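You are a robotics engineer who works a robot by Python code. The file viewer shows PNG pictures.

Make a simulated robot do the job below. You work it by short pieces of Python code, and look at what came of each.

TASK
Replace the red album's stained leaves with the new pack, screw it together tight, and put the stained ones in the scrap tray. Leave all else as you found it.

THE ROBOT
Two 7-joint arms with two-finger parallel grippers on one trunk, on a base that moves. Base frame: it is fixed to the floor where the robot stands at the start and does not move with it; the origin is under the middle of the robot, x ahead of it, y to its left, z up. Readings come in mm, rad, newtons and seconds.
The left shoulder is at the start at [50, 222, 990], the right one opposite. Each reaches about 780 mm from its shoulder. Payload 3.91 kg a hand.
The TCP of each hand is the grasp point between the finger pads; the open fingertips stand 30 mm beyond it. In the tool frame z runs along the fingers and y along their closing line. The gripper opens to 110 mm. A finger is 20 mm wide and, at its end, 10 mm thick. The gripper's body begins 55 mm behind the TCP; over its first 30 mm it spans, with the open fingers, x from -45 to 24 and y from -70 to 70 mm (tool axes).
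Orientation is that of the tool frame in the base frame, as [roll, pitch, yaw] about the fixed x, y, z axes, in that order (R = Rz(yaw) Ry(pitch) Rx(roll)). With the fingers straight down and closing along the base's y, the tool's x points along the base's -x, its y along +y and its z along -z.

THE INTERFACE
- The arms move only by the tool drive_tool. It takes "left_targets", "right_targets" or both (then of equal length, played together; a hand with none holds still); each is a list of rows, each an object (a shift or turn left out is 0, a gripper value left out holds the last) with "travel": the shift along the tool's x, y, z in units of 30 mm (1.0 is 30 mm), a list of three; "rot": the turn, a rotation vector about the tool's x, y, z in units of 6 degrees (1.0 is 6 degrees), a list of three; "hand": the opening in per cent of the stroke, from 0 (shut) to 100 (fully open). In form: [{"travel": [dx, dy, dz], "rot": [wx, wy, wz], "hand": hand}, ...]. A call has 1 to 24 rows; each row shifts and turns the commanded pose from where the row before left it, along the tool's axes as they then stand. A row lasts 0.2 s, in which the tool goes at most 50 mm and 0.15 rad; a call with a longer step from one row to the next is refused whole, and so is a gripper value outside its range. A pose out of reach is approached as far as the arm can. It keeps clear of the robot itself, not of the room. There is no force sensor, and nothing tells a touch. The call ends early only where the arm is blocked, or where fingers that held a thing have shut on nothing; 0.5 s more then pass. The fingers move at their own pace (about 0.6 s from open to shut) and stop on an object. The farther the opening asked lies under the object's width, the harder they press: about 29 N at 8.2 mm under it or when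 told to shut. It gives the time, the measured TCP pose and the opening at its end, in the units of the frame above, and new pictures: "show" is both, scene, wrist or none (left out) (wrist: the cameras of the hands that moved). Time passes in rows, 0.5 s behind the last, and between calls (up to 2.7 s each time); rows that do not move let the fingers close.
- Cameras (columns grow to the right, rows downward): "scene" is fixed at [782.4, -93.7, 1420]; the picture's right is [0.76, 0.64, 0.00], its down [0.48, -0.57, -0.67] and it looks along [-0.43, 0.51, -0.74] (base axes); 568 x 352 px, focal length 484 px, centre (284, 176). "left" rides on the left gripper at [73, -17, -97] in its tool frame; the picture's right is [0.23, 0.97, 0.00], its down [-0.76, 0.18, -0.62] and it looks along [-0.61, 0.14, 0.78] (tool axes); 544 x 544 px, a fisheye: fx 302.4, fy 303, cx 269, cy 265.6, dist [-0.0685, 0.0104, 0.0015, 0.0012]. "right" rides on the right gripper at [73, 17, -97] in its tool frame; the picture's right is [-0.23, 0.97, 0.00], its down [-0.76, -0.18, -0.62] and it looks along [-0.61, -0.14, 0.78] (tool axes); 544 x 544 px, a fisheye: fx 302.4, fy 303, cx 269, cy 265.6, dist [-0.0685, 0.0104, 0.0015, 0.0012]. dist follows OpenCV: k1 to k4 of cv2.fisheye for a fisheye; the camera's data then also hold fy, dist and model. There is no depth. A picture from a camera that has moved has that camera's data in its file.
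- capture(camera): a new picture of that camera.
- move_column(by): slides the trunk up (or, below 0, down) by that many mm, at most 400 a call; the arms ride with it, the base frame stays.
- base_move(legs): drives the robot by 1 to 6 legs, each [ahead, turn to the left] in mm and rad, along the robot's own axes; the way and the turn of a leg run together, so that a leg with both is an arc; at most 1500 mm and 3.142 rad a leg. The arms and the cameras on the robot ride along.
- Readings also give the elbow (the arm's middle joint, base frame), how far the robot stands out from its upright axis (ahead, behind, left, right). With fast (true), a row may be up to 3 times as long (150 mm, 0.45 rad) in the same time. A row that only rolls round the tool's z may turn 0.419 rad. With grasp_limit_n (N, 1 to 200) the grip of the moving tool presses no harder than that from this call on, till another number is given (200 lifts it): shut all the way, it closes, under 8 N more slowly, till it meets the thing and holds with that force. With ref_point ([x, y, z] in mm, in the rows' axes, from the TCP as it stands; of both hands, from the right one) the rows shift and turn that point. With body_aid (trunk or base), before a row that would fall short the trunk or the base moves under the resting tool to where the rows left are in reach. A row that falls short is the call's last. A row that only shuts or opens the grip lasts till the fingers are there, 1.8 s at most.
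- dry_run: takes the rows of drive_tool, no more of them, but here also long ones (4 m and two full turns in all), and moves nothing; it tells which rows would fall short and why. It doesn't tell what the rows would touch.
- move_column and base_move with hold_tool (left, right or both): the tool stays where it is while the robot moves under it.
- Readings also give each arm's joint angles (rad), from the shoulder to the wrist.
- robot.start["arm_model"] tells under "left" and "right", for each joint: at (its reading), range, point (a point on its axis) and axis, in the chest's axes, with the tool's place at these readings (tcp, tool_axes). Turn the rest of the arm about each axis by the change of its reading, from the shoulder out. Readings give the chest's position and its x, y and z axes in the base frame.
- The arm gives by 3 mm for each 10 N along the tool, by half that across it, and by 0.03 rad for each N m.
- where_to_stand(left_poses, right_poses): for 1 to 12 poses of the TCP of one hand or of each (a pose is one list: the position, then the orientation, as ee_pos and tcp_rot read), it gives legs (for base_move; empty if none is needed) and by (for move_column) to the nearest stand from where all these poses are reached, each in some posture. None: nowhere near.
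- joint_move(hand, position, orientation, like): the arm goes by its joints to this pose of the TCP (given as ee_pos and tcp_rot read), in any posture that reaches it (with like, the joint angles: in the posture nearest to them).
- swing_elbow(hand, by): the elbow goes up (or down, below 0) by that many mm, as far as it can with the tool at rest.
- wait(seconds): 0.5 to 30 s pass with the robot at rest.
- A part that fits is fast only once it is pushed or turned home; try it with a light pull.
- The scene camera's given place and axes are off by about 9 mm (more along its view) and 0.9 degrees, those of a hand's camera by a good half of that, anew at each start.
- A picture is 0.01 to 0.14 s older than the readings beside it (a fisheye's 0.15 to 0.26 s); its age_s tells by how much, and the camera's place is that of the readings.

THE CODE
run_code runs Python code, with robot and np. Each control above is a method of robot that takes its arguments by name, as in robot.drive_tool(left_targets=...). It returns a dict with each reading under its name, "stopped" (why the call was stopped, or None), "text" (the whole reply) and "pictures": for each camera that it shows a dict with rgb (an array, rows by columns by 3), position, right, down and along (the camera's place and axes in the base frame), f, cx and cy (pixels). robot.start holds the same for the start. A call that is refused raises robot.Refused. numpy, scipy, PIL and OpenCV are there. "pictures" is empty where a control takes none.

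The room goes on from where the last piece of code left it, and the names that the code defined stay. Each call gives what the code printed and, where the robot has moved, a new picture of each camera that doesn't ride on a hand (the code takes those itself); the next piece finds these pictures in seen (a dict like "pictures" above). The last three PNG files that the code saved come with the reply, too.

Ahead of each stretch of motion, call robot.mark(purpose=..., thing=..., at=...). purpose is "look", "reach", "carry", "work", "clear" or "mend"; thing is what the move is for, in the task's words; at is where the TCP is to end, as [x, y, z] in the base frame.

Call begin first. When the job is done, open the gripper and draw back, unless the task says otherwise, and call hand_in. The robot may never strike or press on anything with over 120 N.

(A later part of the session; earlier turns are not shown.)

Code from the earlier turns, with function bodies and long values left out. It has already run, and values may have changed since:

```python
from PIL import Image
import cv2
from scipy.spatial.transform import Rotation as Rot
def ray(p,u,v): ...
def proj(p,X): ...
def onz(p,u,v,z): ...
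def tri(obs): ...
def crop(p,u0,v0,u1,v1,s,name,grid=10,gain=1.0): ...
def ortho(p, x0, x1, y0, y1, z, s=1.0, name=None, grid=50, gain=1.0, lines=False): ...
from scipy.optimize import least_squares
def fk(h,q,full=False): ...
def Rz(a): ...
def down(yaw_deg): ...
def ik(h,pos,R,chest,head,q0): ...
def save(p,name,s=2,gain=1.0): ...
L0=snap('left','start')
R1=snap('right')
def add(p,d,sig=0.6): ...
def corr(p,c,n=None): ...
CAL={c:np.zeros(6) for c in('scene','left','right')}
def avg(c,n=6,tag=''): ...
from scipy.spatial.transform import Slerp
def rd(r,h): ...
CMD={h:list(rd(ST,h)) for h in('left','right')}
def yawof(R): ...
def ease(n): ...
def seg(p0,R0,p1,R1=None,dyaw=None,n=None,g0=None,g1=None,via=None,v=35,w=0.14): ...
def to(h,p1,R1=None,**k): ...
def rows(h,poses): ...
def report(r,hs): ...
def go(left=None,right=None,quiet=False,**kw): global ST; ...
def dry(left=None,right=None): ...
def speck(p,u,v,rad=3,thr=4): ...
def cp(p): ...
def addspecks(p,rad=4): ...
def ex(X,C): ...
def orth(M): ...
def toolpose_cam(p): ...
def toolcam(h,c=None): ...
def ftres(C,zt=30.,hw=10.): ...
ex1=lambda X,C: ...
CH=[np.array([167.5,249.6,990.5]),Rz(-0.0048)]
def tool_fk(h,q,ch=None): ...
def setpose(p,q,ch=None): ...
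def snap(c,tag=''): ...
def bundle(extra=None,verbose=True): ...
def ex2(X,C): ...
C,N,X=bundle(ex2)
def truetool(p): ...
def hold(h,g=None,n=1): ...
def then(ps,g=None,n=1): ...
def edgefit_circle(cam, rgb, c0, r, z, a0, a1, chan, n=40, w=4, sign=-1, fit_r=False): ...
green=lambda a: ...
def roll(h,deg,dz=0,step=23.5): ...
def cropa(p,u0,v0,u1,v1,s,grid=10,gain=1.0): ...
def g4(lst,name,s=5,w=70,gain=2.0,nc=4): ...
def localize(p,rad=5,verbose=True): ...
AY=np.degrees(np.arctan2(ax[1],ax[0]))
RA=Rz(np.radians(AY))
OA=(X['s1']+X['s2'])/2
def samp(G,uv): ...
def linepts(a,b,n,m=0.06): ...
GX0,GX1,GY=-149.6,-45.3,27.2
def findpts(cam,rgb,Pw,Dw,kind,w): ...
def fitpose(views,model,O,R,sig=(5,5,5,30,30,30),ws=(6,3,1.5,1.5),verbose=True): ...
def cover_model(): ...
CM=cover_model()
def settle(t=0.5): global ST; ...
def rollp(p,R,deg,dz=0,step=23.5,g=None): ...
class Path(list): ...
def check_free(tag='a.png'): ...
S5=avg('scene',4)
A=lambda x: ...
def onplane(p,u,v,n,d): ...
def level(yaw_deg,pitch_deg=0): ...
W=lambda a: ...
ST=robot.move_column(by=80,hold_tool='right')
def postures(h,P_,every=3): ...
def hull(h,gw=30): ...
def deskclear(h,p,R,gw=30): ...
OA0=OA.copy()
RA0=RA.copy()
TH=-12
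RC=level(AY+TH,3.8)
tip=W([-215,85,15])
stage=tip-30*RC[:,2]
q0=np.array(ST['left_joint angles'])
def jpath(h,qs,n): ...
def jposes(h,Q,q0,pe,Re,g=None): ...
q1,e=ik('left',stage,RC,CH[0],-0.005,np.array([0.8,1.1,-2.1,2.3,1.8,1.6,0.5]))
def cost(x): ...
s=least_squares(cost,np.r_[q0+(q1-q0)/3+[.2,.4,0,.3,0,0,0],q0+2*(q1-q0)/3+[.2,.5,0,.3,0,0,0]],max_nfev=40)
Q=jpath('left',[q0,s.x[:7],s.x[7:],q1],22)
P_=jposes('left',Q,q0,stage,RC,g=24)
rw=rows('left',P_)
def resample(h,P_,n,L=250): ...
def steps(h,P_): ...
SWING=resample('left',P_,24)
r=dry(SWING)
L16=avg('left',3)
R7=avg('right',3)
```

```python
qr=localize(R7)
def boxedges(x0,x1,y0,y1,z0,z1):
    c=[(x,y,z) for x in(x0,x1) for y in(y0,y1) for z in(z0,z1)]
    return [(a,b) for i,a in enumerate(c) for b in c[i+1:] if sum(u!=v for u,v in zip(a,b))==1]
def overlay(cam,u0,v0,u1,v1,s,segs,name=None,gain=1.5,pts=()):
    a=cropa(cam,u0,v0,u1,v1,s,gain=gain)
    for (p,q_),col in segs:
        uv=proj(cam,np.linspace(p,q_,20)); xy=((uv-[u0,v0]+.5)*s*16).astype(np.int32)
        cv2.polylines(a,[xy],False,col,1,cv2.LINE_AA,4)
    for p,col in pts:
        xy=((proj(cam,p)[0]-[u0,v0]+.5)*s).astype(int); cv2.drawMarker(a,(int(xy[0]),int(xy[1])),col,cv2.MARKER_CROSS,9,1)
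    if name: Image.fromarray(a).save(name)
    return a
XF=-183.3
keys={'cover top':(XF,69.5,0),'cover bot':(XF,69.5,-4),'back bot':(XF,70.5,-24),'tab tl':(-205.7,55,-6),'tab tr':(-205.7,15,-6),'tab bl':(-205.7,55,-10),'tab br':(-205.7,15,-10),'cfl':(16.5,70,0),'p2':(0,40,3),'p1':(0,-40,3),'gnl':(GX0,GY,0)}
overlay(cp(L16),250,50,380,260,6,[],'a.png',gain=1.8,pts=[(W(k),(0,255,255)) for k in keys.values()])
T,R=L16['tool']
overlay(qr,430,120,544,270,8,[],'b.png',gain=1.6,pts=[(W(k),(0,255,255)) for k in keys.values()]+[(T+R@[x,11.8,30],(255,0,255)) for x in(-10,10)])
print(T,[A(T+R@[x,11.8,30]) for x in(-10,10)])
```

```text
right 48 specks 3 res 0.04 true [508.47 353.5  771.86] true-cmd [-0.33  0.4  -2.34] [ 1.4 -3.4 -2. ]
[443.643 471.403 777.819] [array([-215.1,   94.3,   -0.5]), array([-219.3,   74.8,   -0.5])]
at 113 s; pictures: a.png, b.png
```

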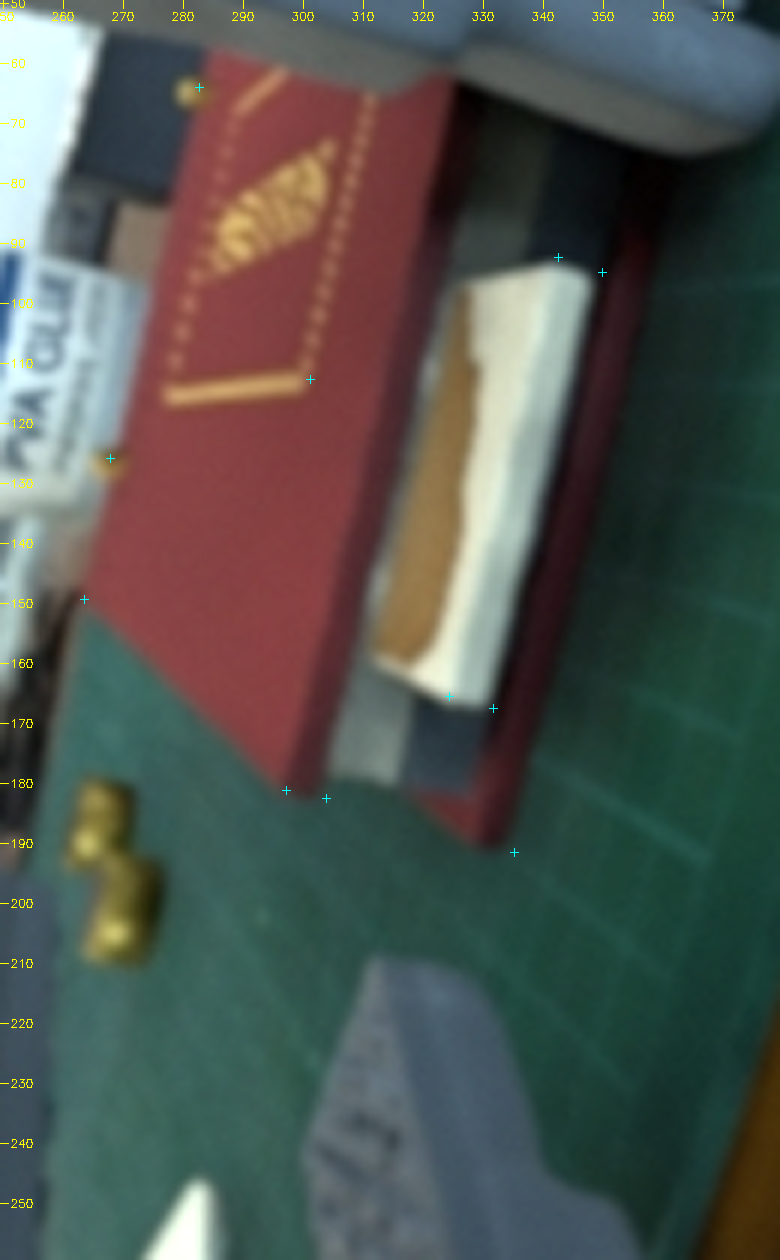

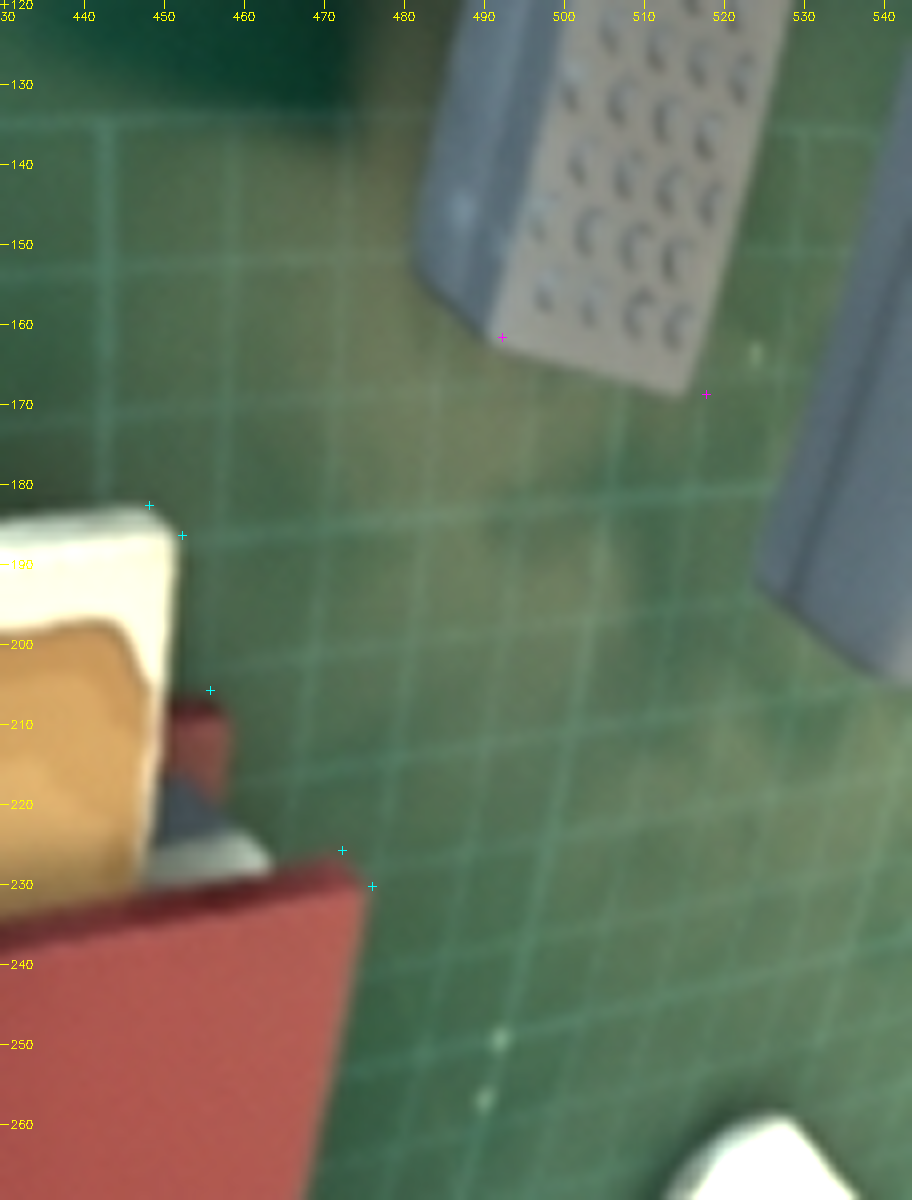

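```python
def solve_left(pl,obsL,qr,obsR,gw):
    T,R=pl['tool']
    def f(x):
        q=corr(pl,CAL['left'],x); r=[((proj(q,[W(keys[k]) for k in obsL])-np.array(list(obsL.values())))/0.7).ravel()]
        N[pl['i']]=x; T,R=truetool(pl)
        for xx,uv in obsR.items(): r.append((proj(qr,T+R@[xx,gw/2,30])[0]-uv)/0.5)
        return np.concatenate(r+[x/[2,2,2,5,5,5]])
    s=least_squares(f,np.zeros(6),loss='soft_l1'); N[pl['i']]=s.x; T,R=truetool(pl)
    print('res',np.round(s.fun,1)); print('true',T,'true-cmd',T-CMD['left'][0],'tip R,L',[A(T+R@[x,gw/2,30]) for x in(10,-10)])
    return T,R
T,R=solve_left(L16,{'cover top':(296.7,181.3),'cover bot':(303,182.7),'back bot':(333.8,191),'tab tl':(323.5,166),'tab bl':(331,167.5),'tab tr':(341.8,93.3),'tab br':(349,95.7),'cfl':(263,149.5),'gnl':(299.8,113.4),'p2':(267.7,126.7),'p1':(281.3,64.8)},qr,{10:(490.2,162.5),-10:(515,169.2)},23.6)
tipR=T+R@[10,11.8,30]
d=W([-188,58.8,-6.5])-tipR; print(d)
tgt=CMD['left'][0]+d
P_=Path('left').to(tgt,via=[tgt-RC[:,2]*16],n=5).rest(3)
print(min(deskclear('left',p+(T-CMD['left'][0]),R_,24) for p,R_,g in P_))
go(P_)
L17=avg('left',3);R8=avg('right',3);qr=localize(R8)
def look2(pl,qr,gw):
    T,R=pl['tool']
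    a=overlay(cp(pl),260,130,360,290,6,[],gain=2,pts=[(W(k),(0,255,255)) for k in keys.values()])
    b=overlay(qr,420,150,520,270,8,[],gain=1.6,pts=[(W(k),(0,255,255)) for k in keys.values()]+[(T+R@[x,gw/2,30],(255,0,255)) for x in(-10,10)])
    Image.fromarray(np.hstack([a,b])).save('a.png')
    print('fk',T,[A(T+R@[x,gw/2,30]) for x in(10,-10)])
look2(L17,qr,23.6)
```

```text
res [-0.9  0.8 -0.4  0.9  0.5  1.8 -0.3  0.4 -0.5  1.  -0.3 -0.9 -0.1 -0.8
 -0.2  0.5  0.7 -0.3 -0.7 -0.6  1.4 -0.7  0.8 -0.4  2.4  0.3  0.3 -0.
 -0.4 -0.4 -0.  -0.3]
true [444.353 471.155 777.014] true-cmd [-0.655 -0.979 -4.524] tip R,L [array([-218.7,   74.4,   -1.3]), array([-214.4,   93.9,   -1.3])]
[ 32.386 -11.626  -5.205]
5.2330674559405
left pos [477.3 459.3 775.8] err [-0.1 -1.2 -0.5] rot err(mrad) [ 4. -2. -3.] yaw 85.0 grip 23.6 q [0.136, 1.105, -1.454, 2.244, 1.796, 1.323, 0.401]
t 115.1 stopped None chest [169.3, 248.9, 1068.8]
right 50 specks 1 res 0.08 true [508.28 353.32 771.74] true-cmd [-0.52  0.22 -2.46] [ 1.6 -4.  -2.1]
fk [476.393 459.379 773.604] [array([-188.3,   58.8,   -4.7]), array([-184.1,   78.3,   -4.6])]
at 115 s; pictures: scene, a.png
```

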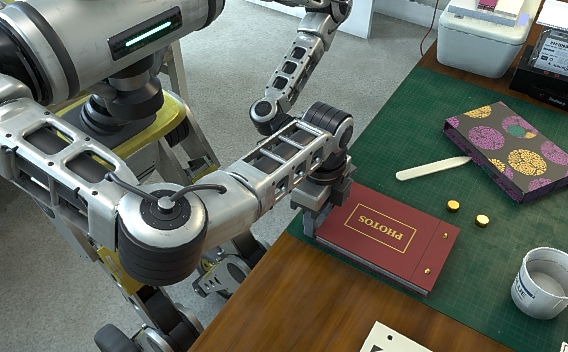

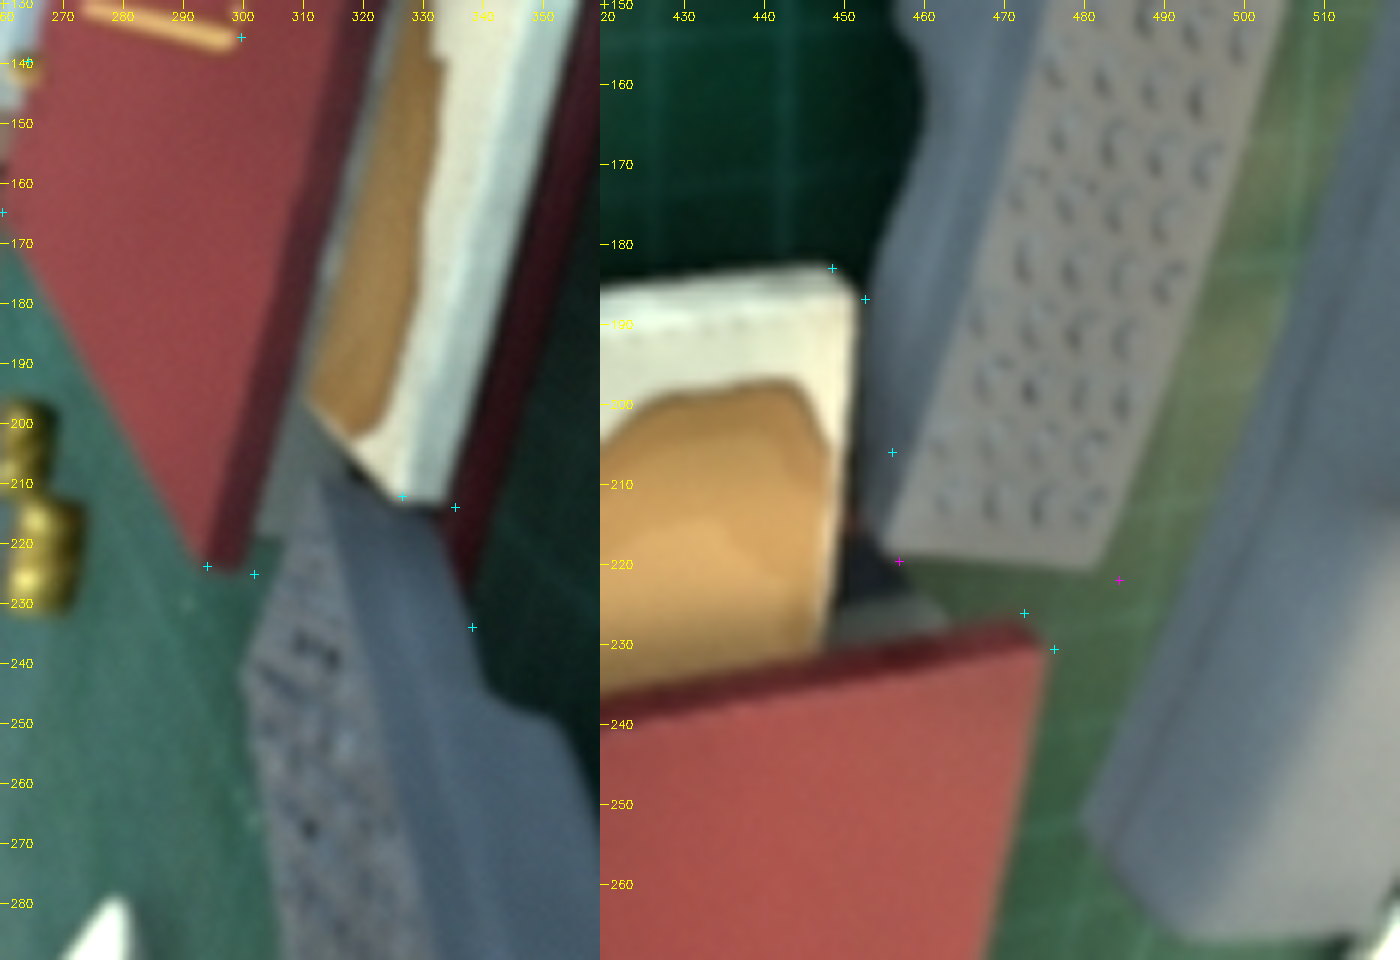

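```python
N[R8['i']]=N[R7['i']];qr=cp(R8)
T,R=solve_left(L17,{'cover top':(293,223.7),'cover bot':(300.5,225.3),'tab tl':(325.5,212.3),'tab bl':(334,214),'gnl':(298,136.3)},qr,{10:(455,218.3),-10:(481.7,221)},23.6)
tipR=T+R@[10,11.8,30]
d=W([-182.3,58.5,-6.5])-tipR; print(d)
go(Path('left').by(d,n=3).rest(3))
L18=avg('left',3);R9=avg('right',3);N[R9['i']]=N[R7['i']];qr=cp(R9)
look2(L18,qr,23.6)
```

```text
res [-0.6  0.7 -0.2  0.4 -0.8  0.2 -0.3  0.4  0.4 -0.3  1.   0.3  2.8 -0.1
 -0.   0.  -0.2 -0.1  0.5 -0.5]
true [476.405 459.156 772.97 ] true-cmd [-0.989 -1.353 -3.363] tip R,L [array([-188.4,   58.5,   -5.4]), array([-184.1,   78. ,   -5.3])]
[ 6.057  0.792 -1.101]
left pos [481.9 459.1 776.5] err [-1.6 -2.2  1.3] rot err(mrad) [ 4. -0. -1.] yaw 85.1 grip 23.6 q [0.175, 1.1, -1.477, 2.232, 1.817, 1.323, 0.408]
t 116.4 stopped None chest [169.3, 248.9, 1069.3]
fk [482.327 459.423 771.675] [array([-182.4,   58.1,   -6.7]), array([-178.2,   77.6,   -6.6])]
at 116 s; pictures: scene, a.png
```

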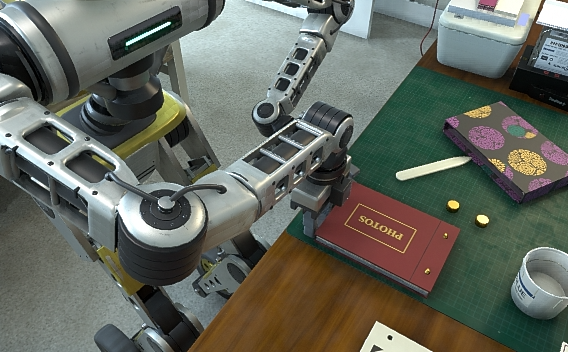

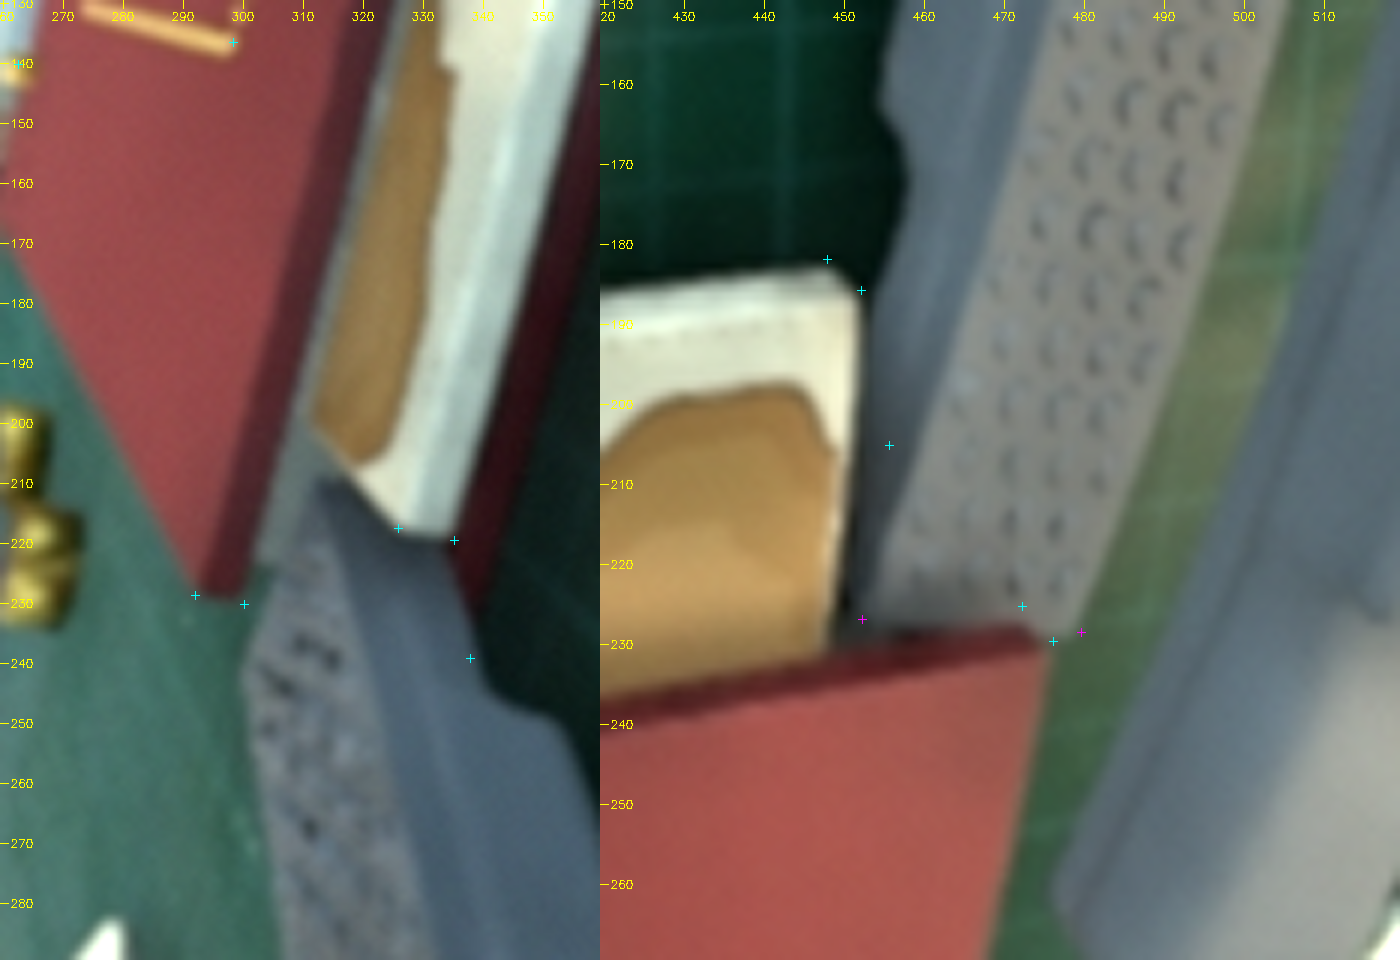

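```python
robot.mark(purpose='work',thing="red album's front cover",at=list(CMD['left'][0]+[14,-4,17]))
go(Path('left').by(RA@[1.0,0,16.5],n=5).rest(3))
L19=avg('left',3);R10=avg('right',3);N[R10['i']]=N[R7['i']];qr=cp(R10)
look2(L19,qr,23.6); save(L19,'left.png',gain=1.5)
```

```text
left pos [483.8 460.  789.9] err [-0.6 -1.4 -1.8] rot err(mrad) [ 4. -0.  5.] yaw 85.5 grip 23.6 q [0.18, 1.124, -1.463, 2.29, 1.845, 1.326, 0.372]
t 118.1 stopped None chest [169.3, 248.9, 1069.3]
fk [483.636 459.639 787.165] [array([-181. ,   58.3,    8.8]), array([-177. ,   77.8,    8.8])]
at 118 s; pictures: scene, a.png, left.png
```

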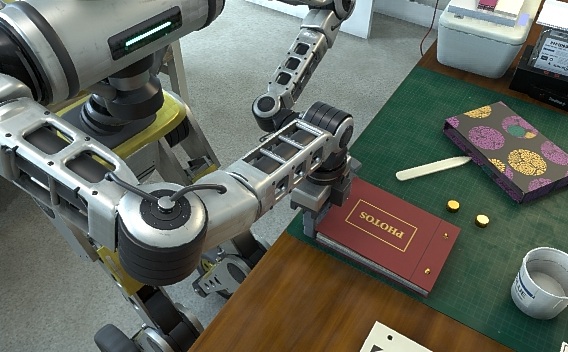

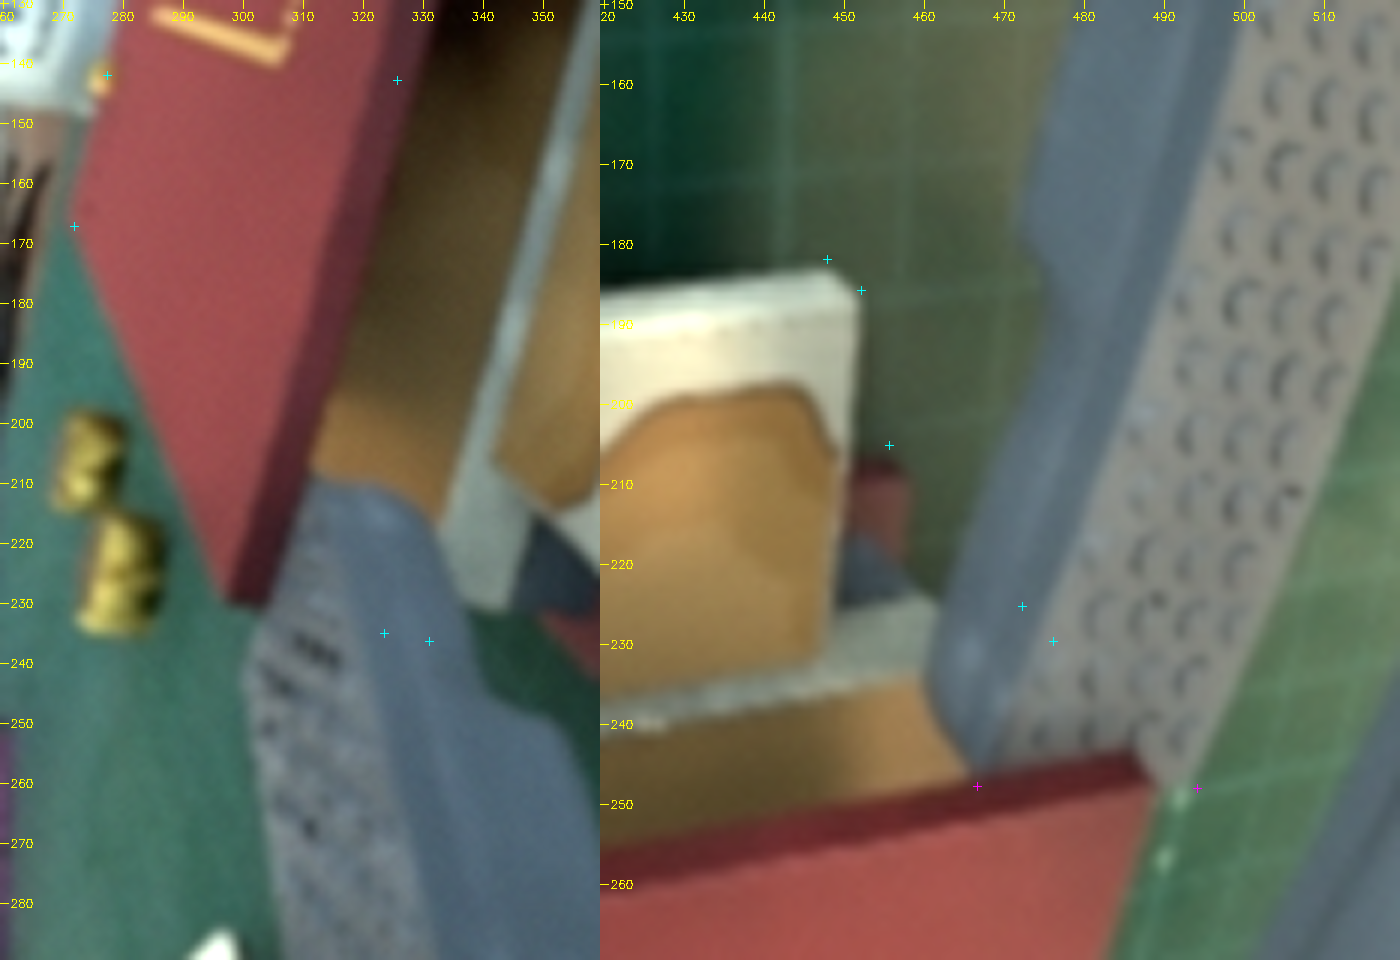

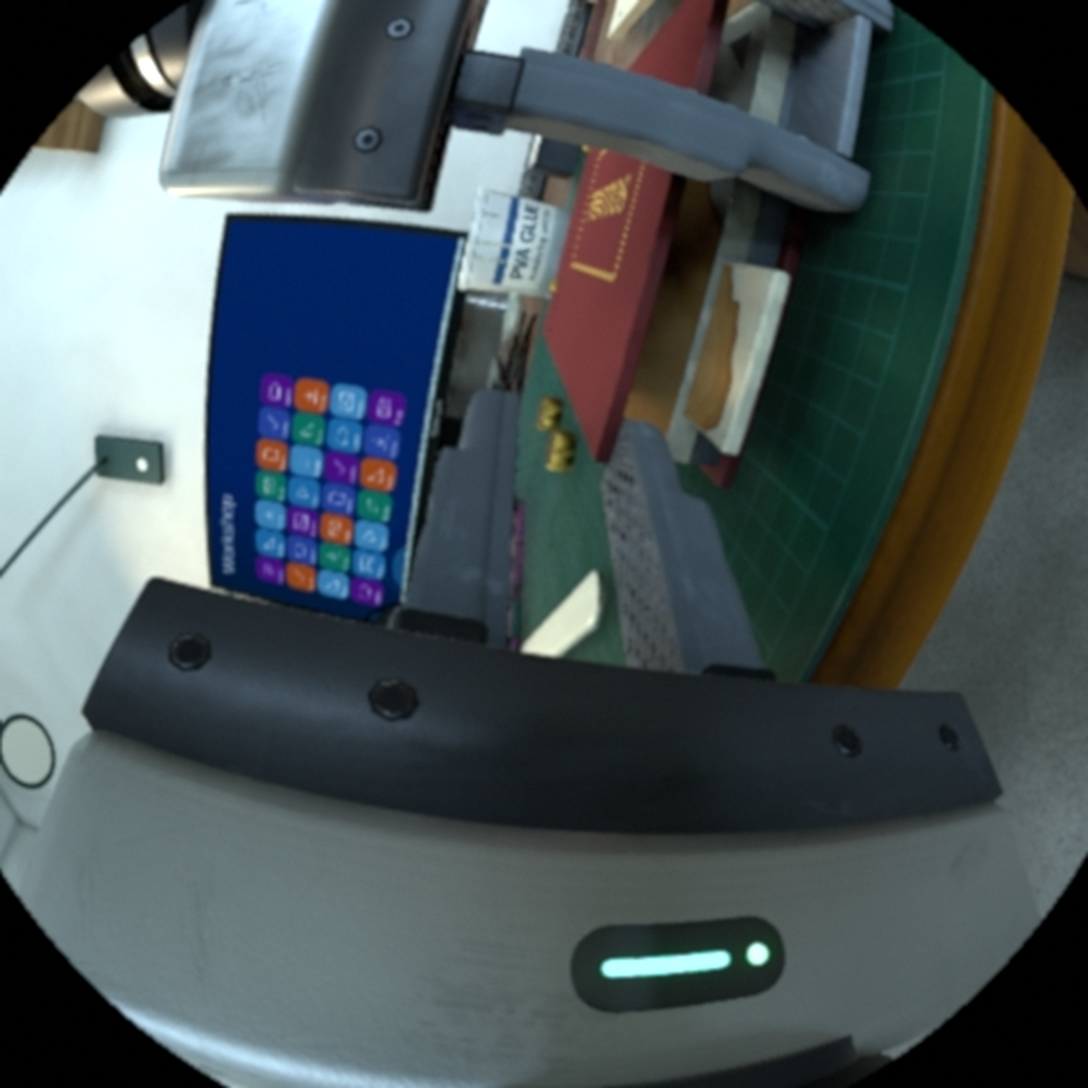

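```python
tiltA=lambda deg:Rot.from_rotvec(RA[:,1]*np.radians(deg)).as_matrix()
offL=np.array([-0.8,-1.6,-4.3])   # true - commanded, in this posture
RG=tiltA(5.2)@level(AY-8,0)
tipR=W([-164.5,52.5,8.2]); tcp=tipR-RG@[10,6.5,30]
P_=Path('left').by(RA@[5,-1.5,0],n=1).to(tcp-offL,RG,n=4,g=13)
print([round(deskclear('left',p+offL,R_,13),1) for p,R_,g in P_],[A(p+offL+R_@[10,6.5,30]) for p,R_,g in P_])
r=dry(P_); assert 'every row' in r['text']
go(P_.rest(2).grip(0).rest(2))
L20=avg('left',3);R11=avg('right',3);N[R11['i']]=N[R7['i']];qr=cp(R11);S6=avg('scene',4)
look2(L20,qr,4); save(L20,'left.png',gain=1.5); crop(S6,300,150,480,310,6,'b.png',gain=1.2)
```

```text
[np.float64(10.2), np.float64(9.3), np.float64(7.6), np.float64(5.8), np.float64(4.9)] [array([-175.7,   56.8,   14.4]), array([-173.8,   56. ,   13.4]), array([-170.1,   54.6,   11.3]), array([-166.4,   53.2,    9.2]), array([-164.5,   52.5,    8.2])]
every row is in reach
left pos [499.6 455.  784.1] err [-1.1 -0.8 -2. ] rot err(mrad) [1. 1. 3.] yaw 89.4 grip 2.9 q [0.199, 1.049, -1.421, 2.269, 1.944, 1.356, 0.312]
t 120.4 stopped None chest [169.4, 248.9, 1069.3]
fk [500.343 454.642 782.529] [array([-163.5,   52.9,   13.4]), array([-160.8,   72.7,   13.1])]
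at 120 s; pictures: scene, a.png, left.png, b.png
```

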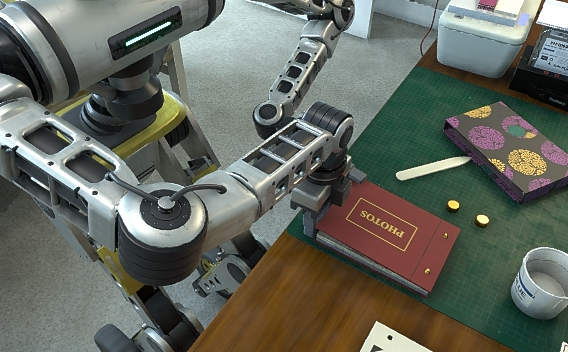

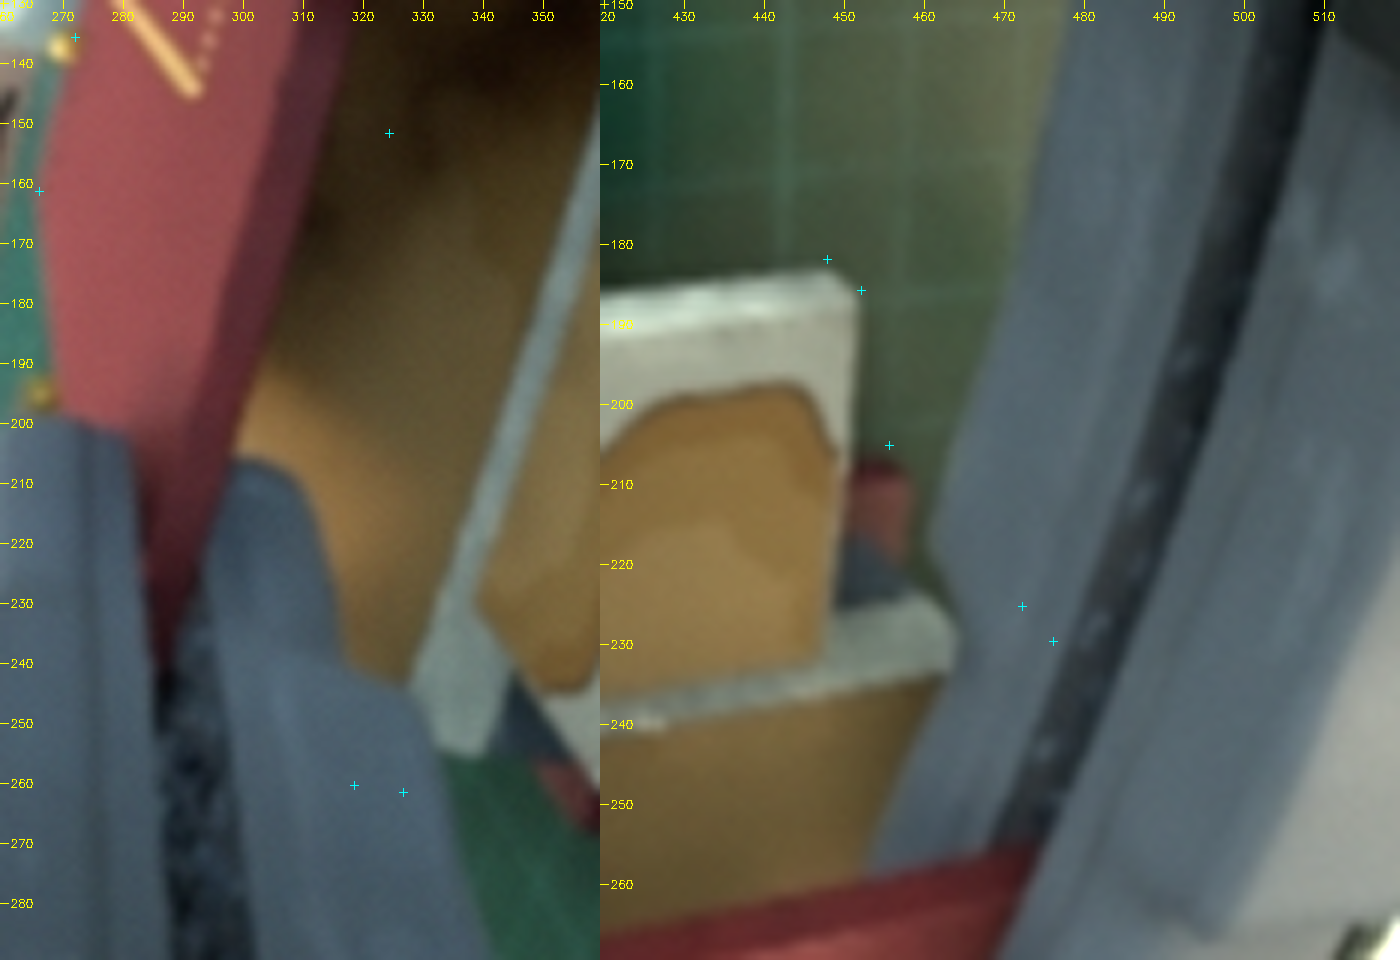

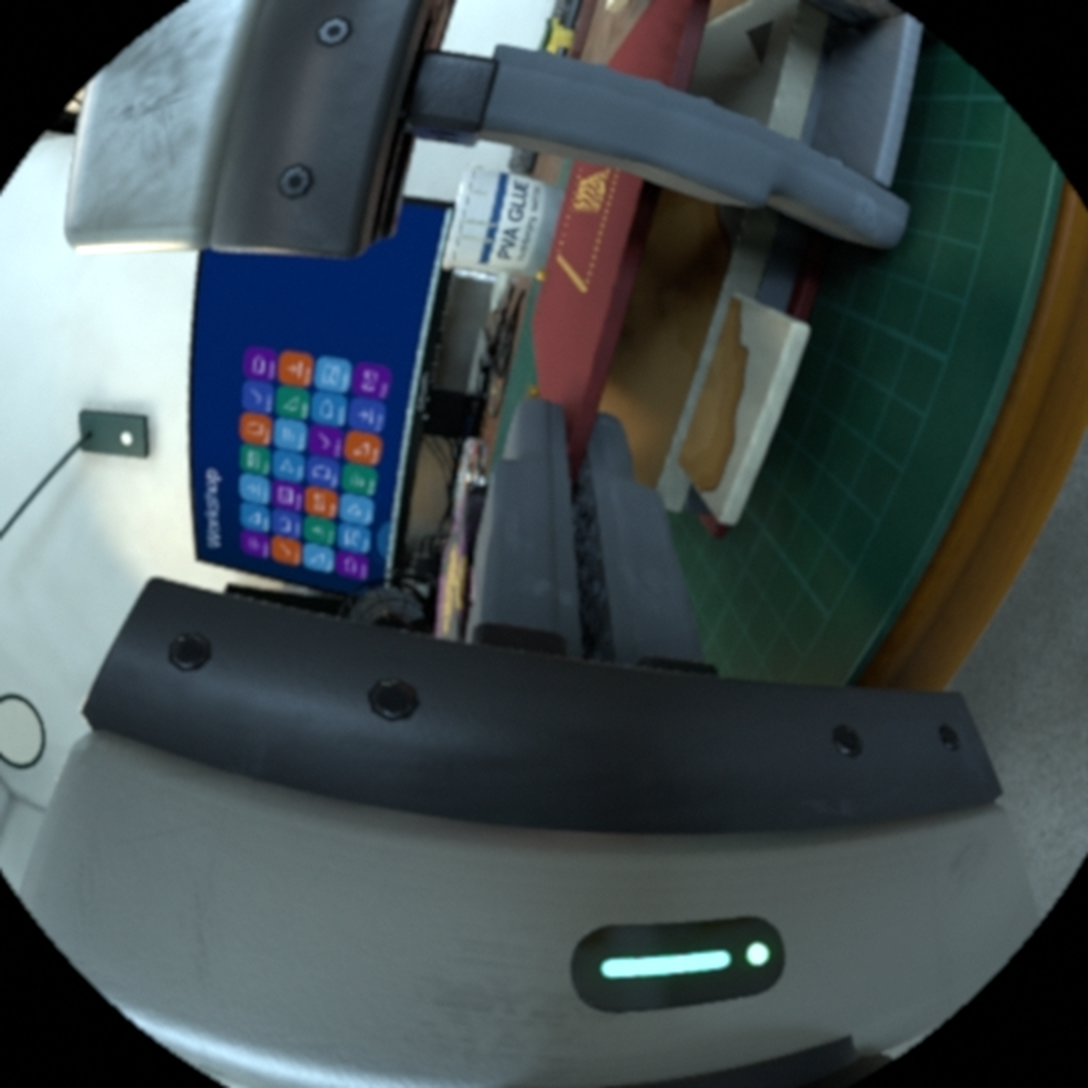

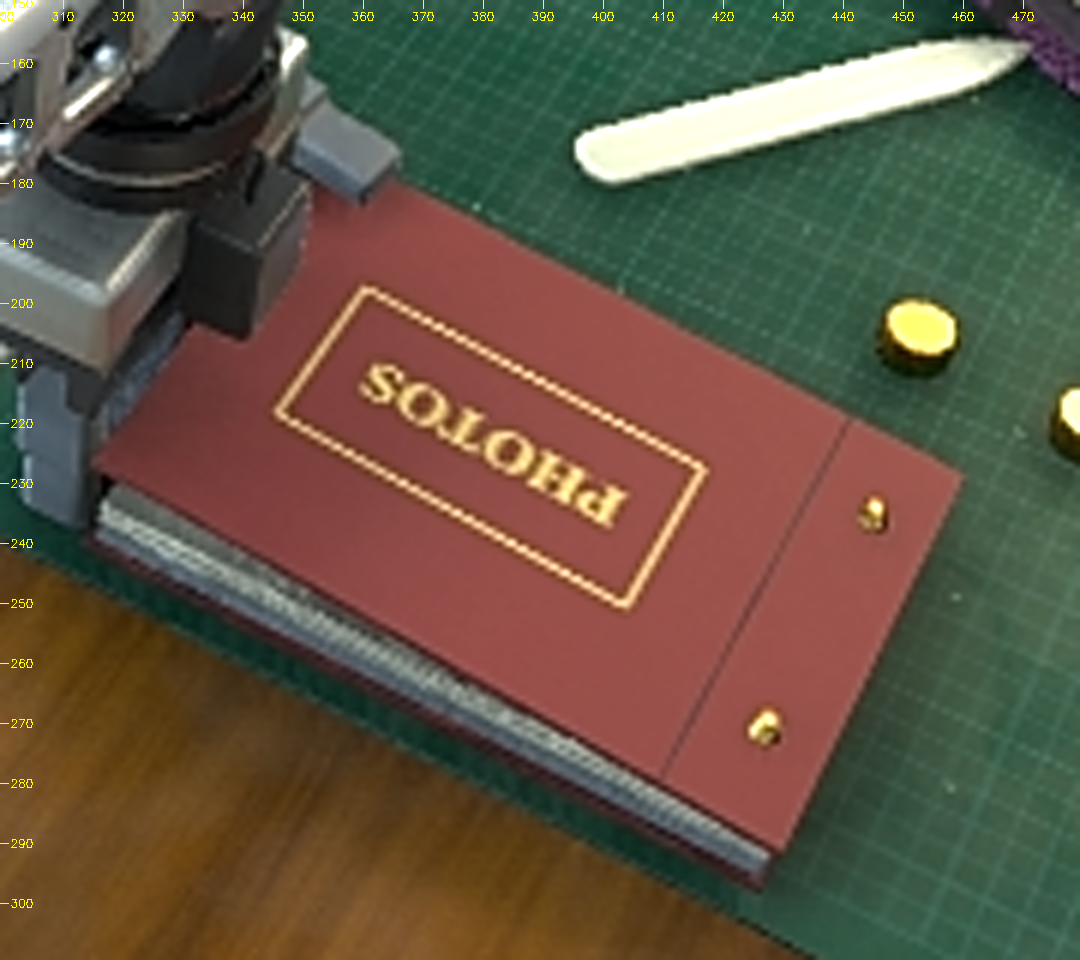

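```python
COV0=[CMD['left'][0].copy(),CMD['left'][1].copy()]
Sc=lambda p:corr(p,CAL['scene'])
redness=lambda a:(a[...,0]-a[...,1])
def cover_edges(which,x0=-150):
    E={'left':((x0,70,0),(16.3,70,0)),'far':((16.3,70,0),(16.3,-70,0)),'right':((16.3,-70,0),(x0,-70,0)),'near':((-183.7,-70,0),(-183.7,70,0))}
    return [linepts(*E[k],24,0.04)+((lambda a:a[...,0],0,4),) for k in which]
CMS=CM+cover_edges(['left','far'])
print('flat');o5,R5_=fitpose([Sc(S5)],CMS,OA,RA,sig=(5,5,.1,1,1,30),ws=(2,1.5))
print('pinched');oc0,Rc0=fitpose([Sc(S6)],CMS,OA+[0,0,1.2],tiltA(5.2)@RA,sig=(5,5,.3,10,20,30),ws=(2,1.5))
def about(P_,pivot,Rdelta,shift,n):
    p,R=P_.at; rv=Rot.from_matrix(Rdelta).as_rotvec()
    for t in ease(n):
        D=Rot.from_rotvec(rv*t).as_matrix(); P_.append((pivot+D@(p-pivot)+np.array(shift)*t,D@R,None))
    return P_
robot.mark(purpose='carry',thing="red album's front cover",at=[470,680,850])
piv=CMD['left'][0]+CMD['left'][1]@[0,0,22]
go(about(Path('left'),piv,tiltA(-5.2),RA@[-0.6,0,4],6).rest(3))
COV1=[CMD['left'][0].copy(),CMD['left'][1].copy()]
L21=avg('left',3);S7=avg('scene',4)
oc1,Rc1=fitpose([Sc(S7)],CMS,OA+[0,0,18],tiltA(0.8)@RA,sig=(3,3,5,20,20,30),ws=(4,2,1.5))
Image.fromarray(np.hstack([cropa(p,230,0,380,280,4,gain=1.8,grid=20) for p in(L20,L21)])).save('a.png'); crop(S7,300,150,480,310,6,'b.png',gain=1.2)
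```

```text
flat
  fit n 124 med px 0.10 O [699.13 411.34 764.57] rpy [-0.02  0.01  7.2 ] sd [0.1 0.2 0.1 1.1 1.  1.6]
pinched
  fit n 124 med px 0.09 O [699.62 411.05 766.08] rpy [-0.2   5.51  7.04] sd [0.2 0.7 1.  3.1 3.9 1.8]
left pos [499.5 455.1 786.9] err [-0.5 -0.6 -1.2] rot err(mrad) [ 5.  8. -1.] yaw 89.1 grip 2.9 q [0.185, 1.03, -1.429, 2.218, 1.834, 1.381, 0.347]
t 122.3 stopped None chest [169.4, 248.9, 1069.3]
  fit n 124 med px 0.09 O [698.65 410.42 785.4 ] rpy [-0.08  0.5   7.02] sd [0.2 0.6 0.9 3.2 3.7 1.7]
at 122 s; pictures: scene, a.png, b.png
```

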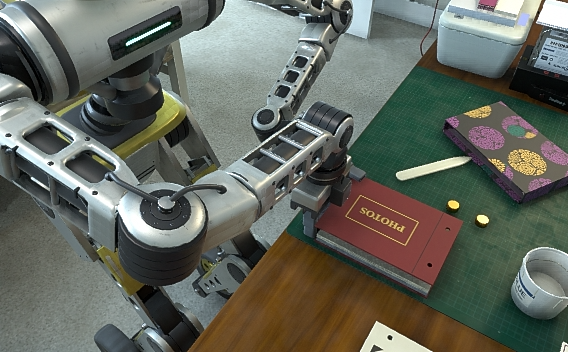

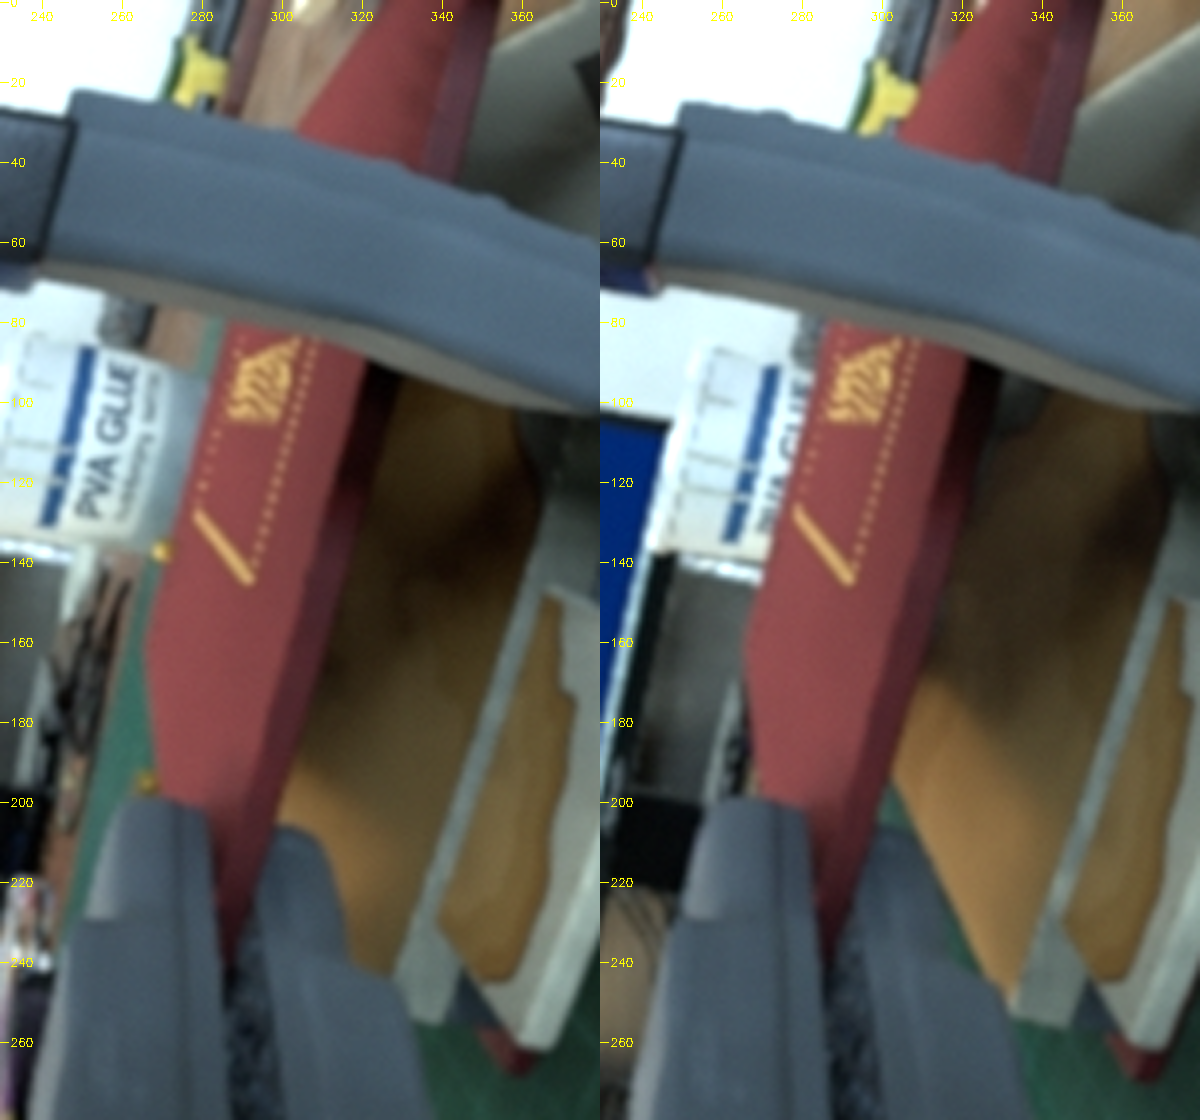

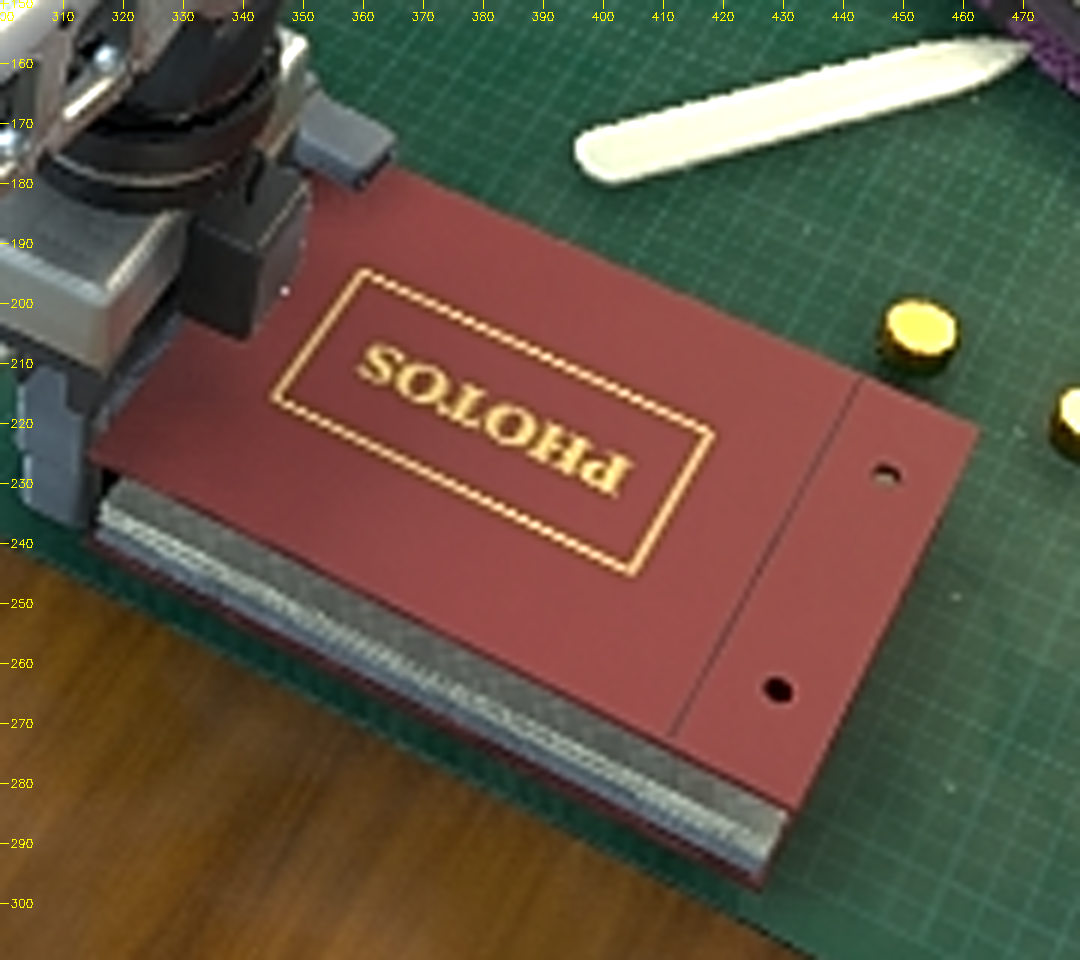

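```python
c0=CMD['left'][0]
PARK=c0+RA@[-4,195,55]
Pl=Path('left').to(PARK,via=[c0+RA@[3,0,35],c0+RA@[3,100,50]],v=30)
print(len(Pl),[round(deskclear('left',p+offL,R_,4)) for p,R_,g in Pl])
offR=np.array([-0.6,0.3,-2.0])
TAB=W([-195.8,35,-10-5+30])
Pr=Path('right'); Pr.append((*Pr.at,54)); Pr.rest(2).by(RA@[-4,0,0],n=1).rest(len(Pl)-6)
Pr.to(TAB-offR+[0,0,22],via=[Pr.at[0]+[0,0,45],Pr.at[0]+RA@[0,15,50]],n=7)
print([A(p+offR+[0,0,-30]) for p,R_,g in Pr[-7:]])
r=dry(Pl,Pr); assert 'every row' in r['text']
go(Pl,Pr.rest(3))
L22=avg('left',3);R12=avg('right',3);S8=avg('scene',4);localize(R12)
save(L22,'left.png',gain=1.5);save(R12,'right.png',gain=1.2)
q1_=cp(R1)
print('tray bottom nl',onz(q1_,53,268,738.4))
for nm,o in dict(rim_nl=[(q1_,43,284),(cp(L0),36,287)]).items(): print(nm,tri(o))
for z in(778,788): print(z,[onz(q1_,u,v,z).round() for u,v in[(43,284),(80,323),(0,309),(0,329),(51,376)]])
```

```text
11 [1, 0, -1, 3, 9, 15, 19, 23, 26, 28, 29]
[array([-200.5,  -34.2,  -13. ]), array([-200.4,  -32. ,    1.9]), array([-200.1,  -25.4,   13.7]), array([-199.5,  -13.6,   18.5]), array([-198.3,    4.3,   16.8]), array([-196.8,   23.5,   11.2]), array([-195.8,   35. ,    7. ])]
every row is in reach
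left pos [469.4 646.7 842.2] err [-2.2 -2.  -0.9] rot err(mrad) [ 2. -2.  5.] yaw 89.5 grip 2.9 q [0.091, 1.731, -1.421, 2.227, 1.702, 1.372, 1.061]
right pos [501.2 420.7 801.9] err [ 0.5 -1.4 -1.6] rot err(mrad) [-0. -2. -4.] yaw 7.1 grip 54.3 q [1.398, -0.307, -1.669, 1.286, -1.717, 1.484, -1.665]
t 126.2 stopped None chest [169.4, 249.0, 1069.3]
right 61 specks 2 res 0.04 true [501.87 422.35 800.11] true-cmd [ 1.12  0.22 -3.44] [-0.9 -2.5  1.3]
tray bottom nl [637.019 -30.383 738.4  ]
rim_nl (array([631.826, -15.705, 775.232]), [4.806386962020871, 4.806386962020898])
778 [array([634., -20., 778.]), array([712.,  -6., 778.]), array([ 658., -207.,  778.]), array([ 706., -285.,  778.]), array([ 864., -262.,  778.])]
788 [array([628.,  -5., 788.]), array([702.,   9., 788.]), array([ 651., -183.,  788.]), array([ 696., -258.,  788.]), array([ 848., -236.,  788.])]
at 126 s; pictures: scene, left.png, right.png
```

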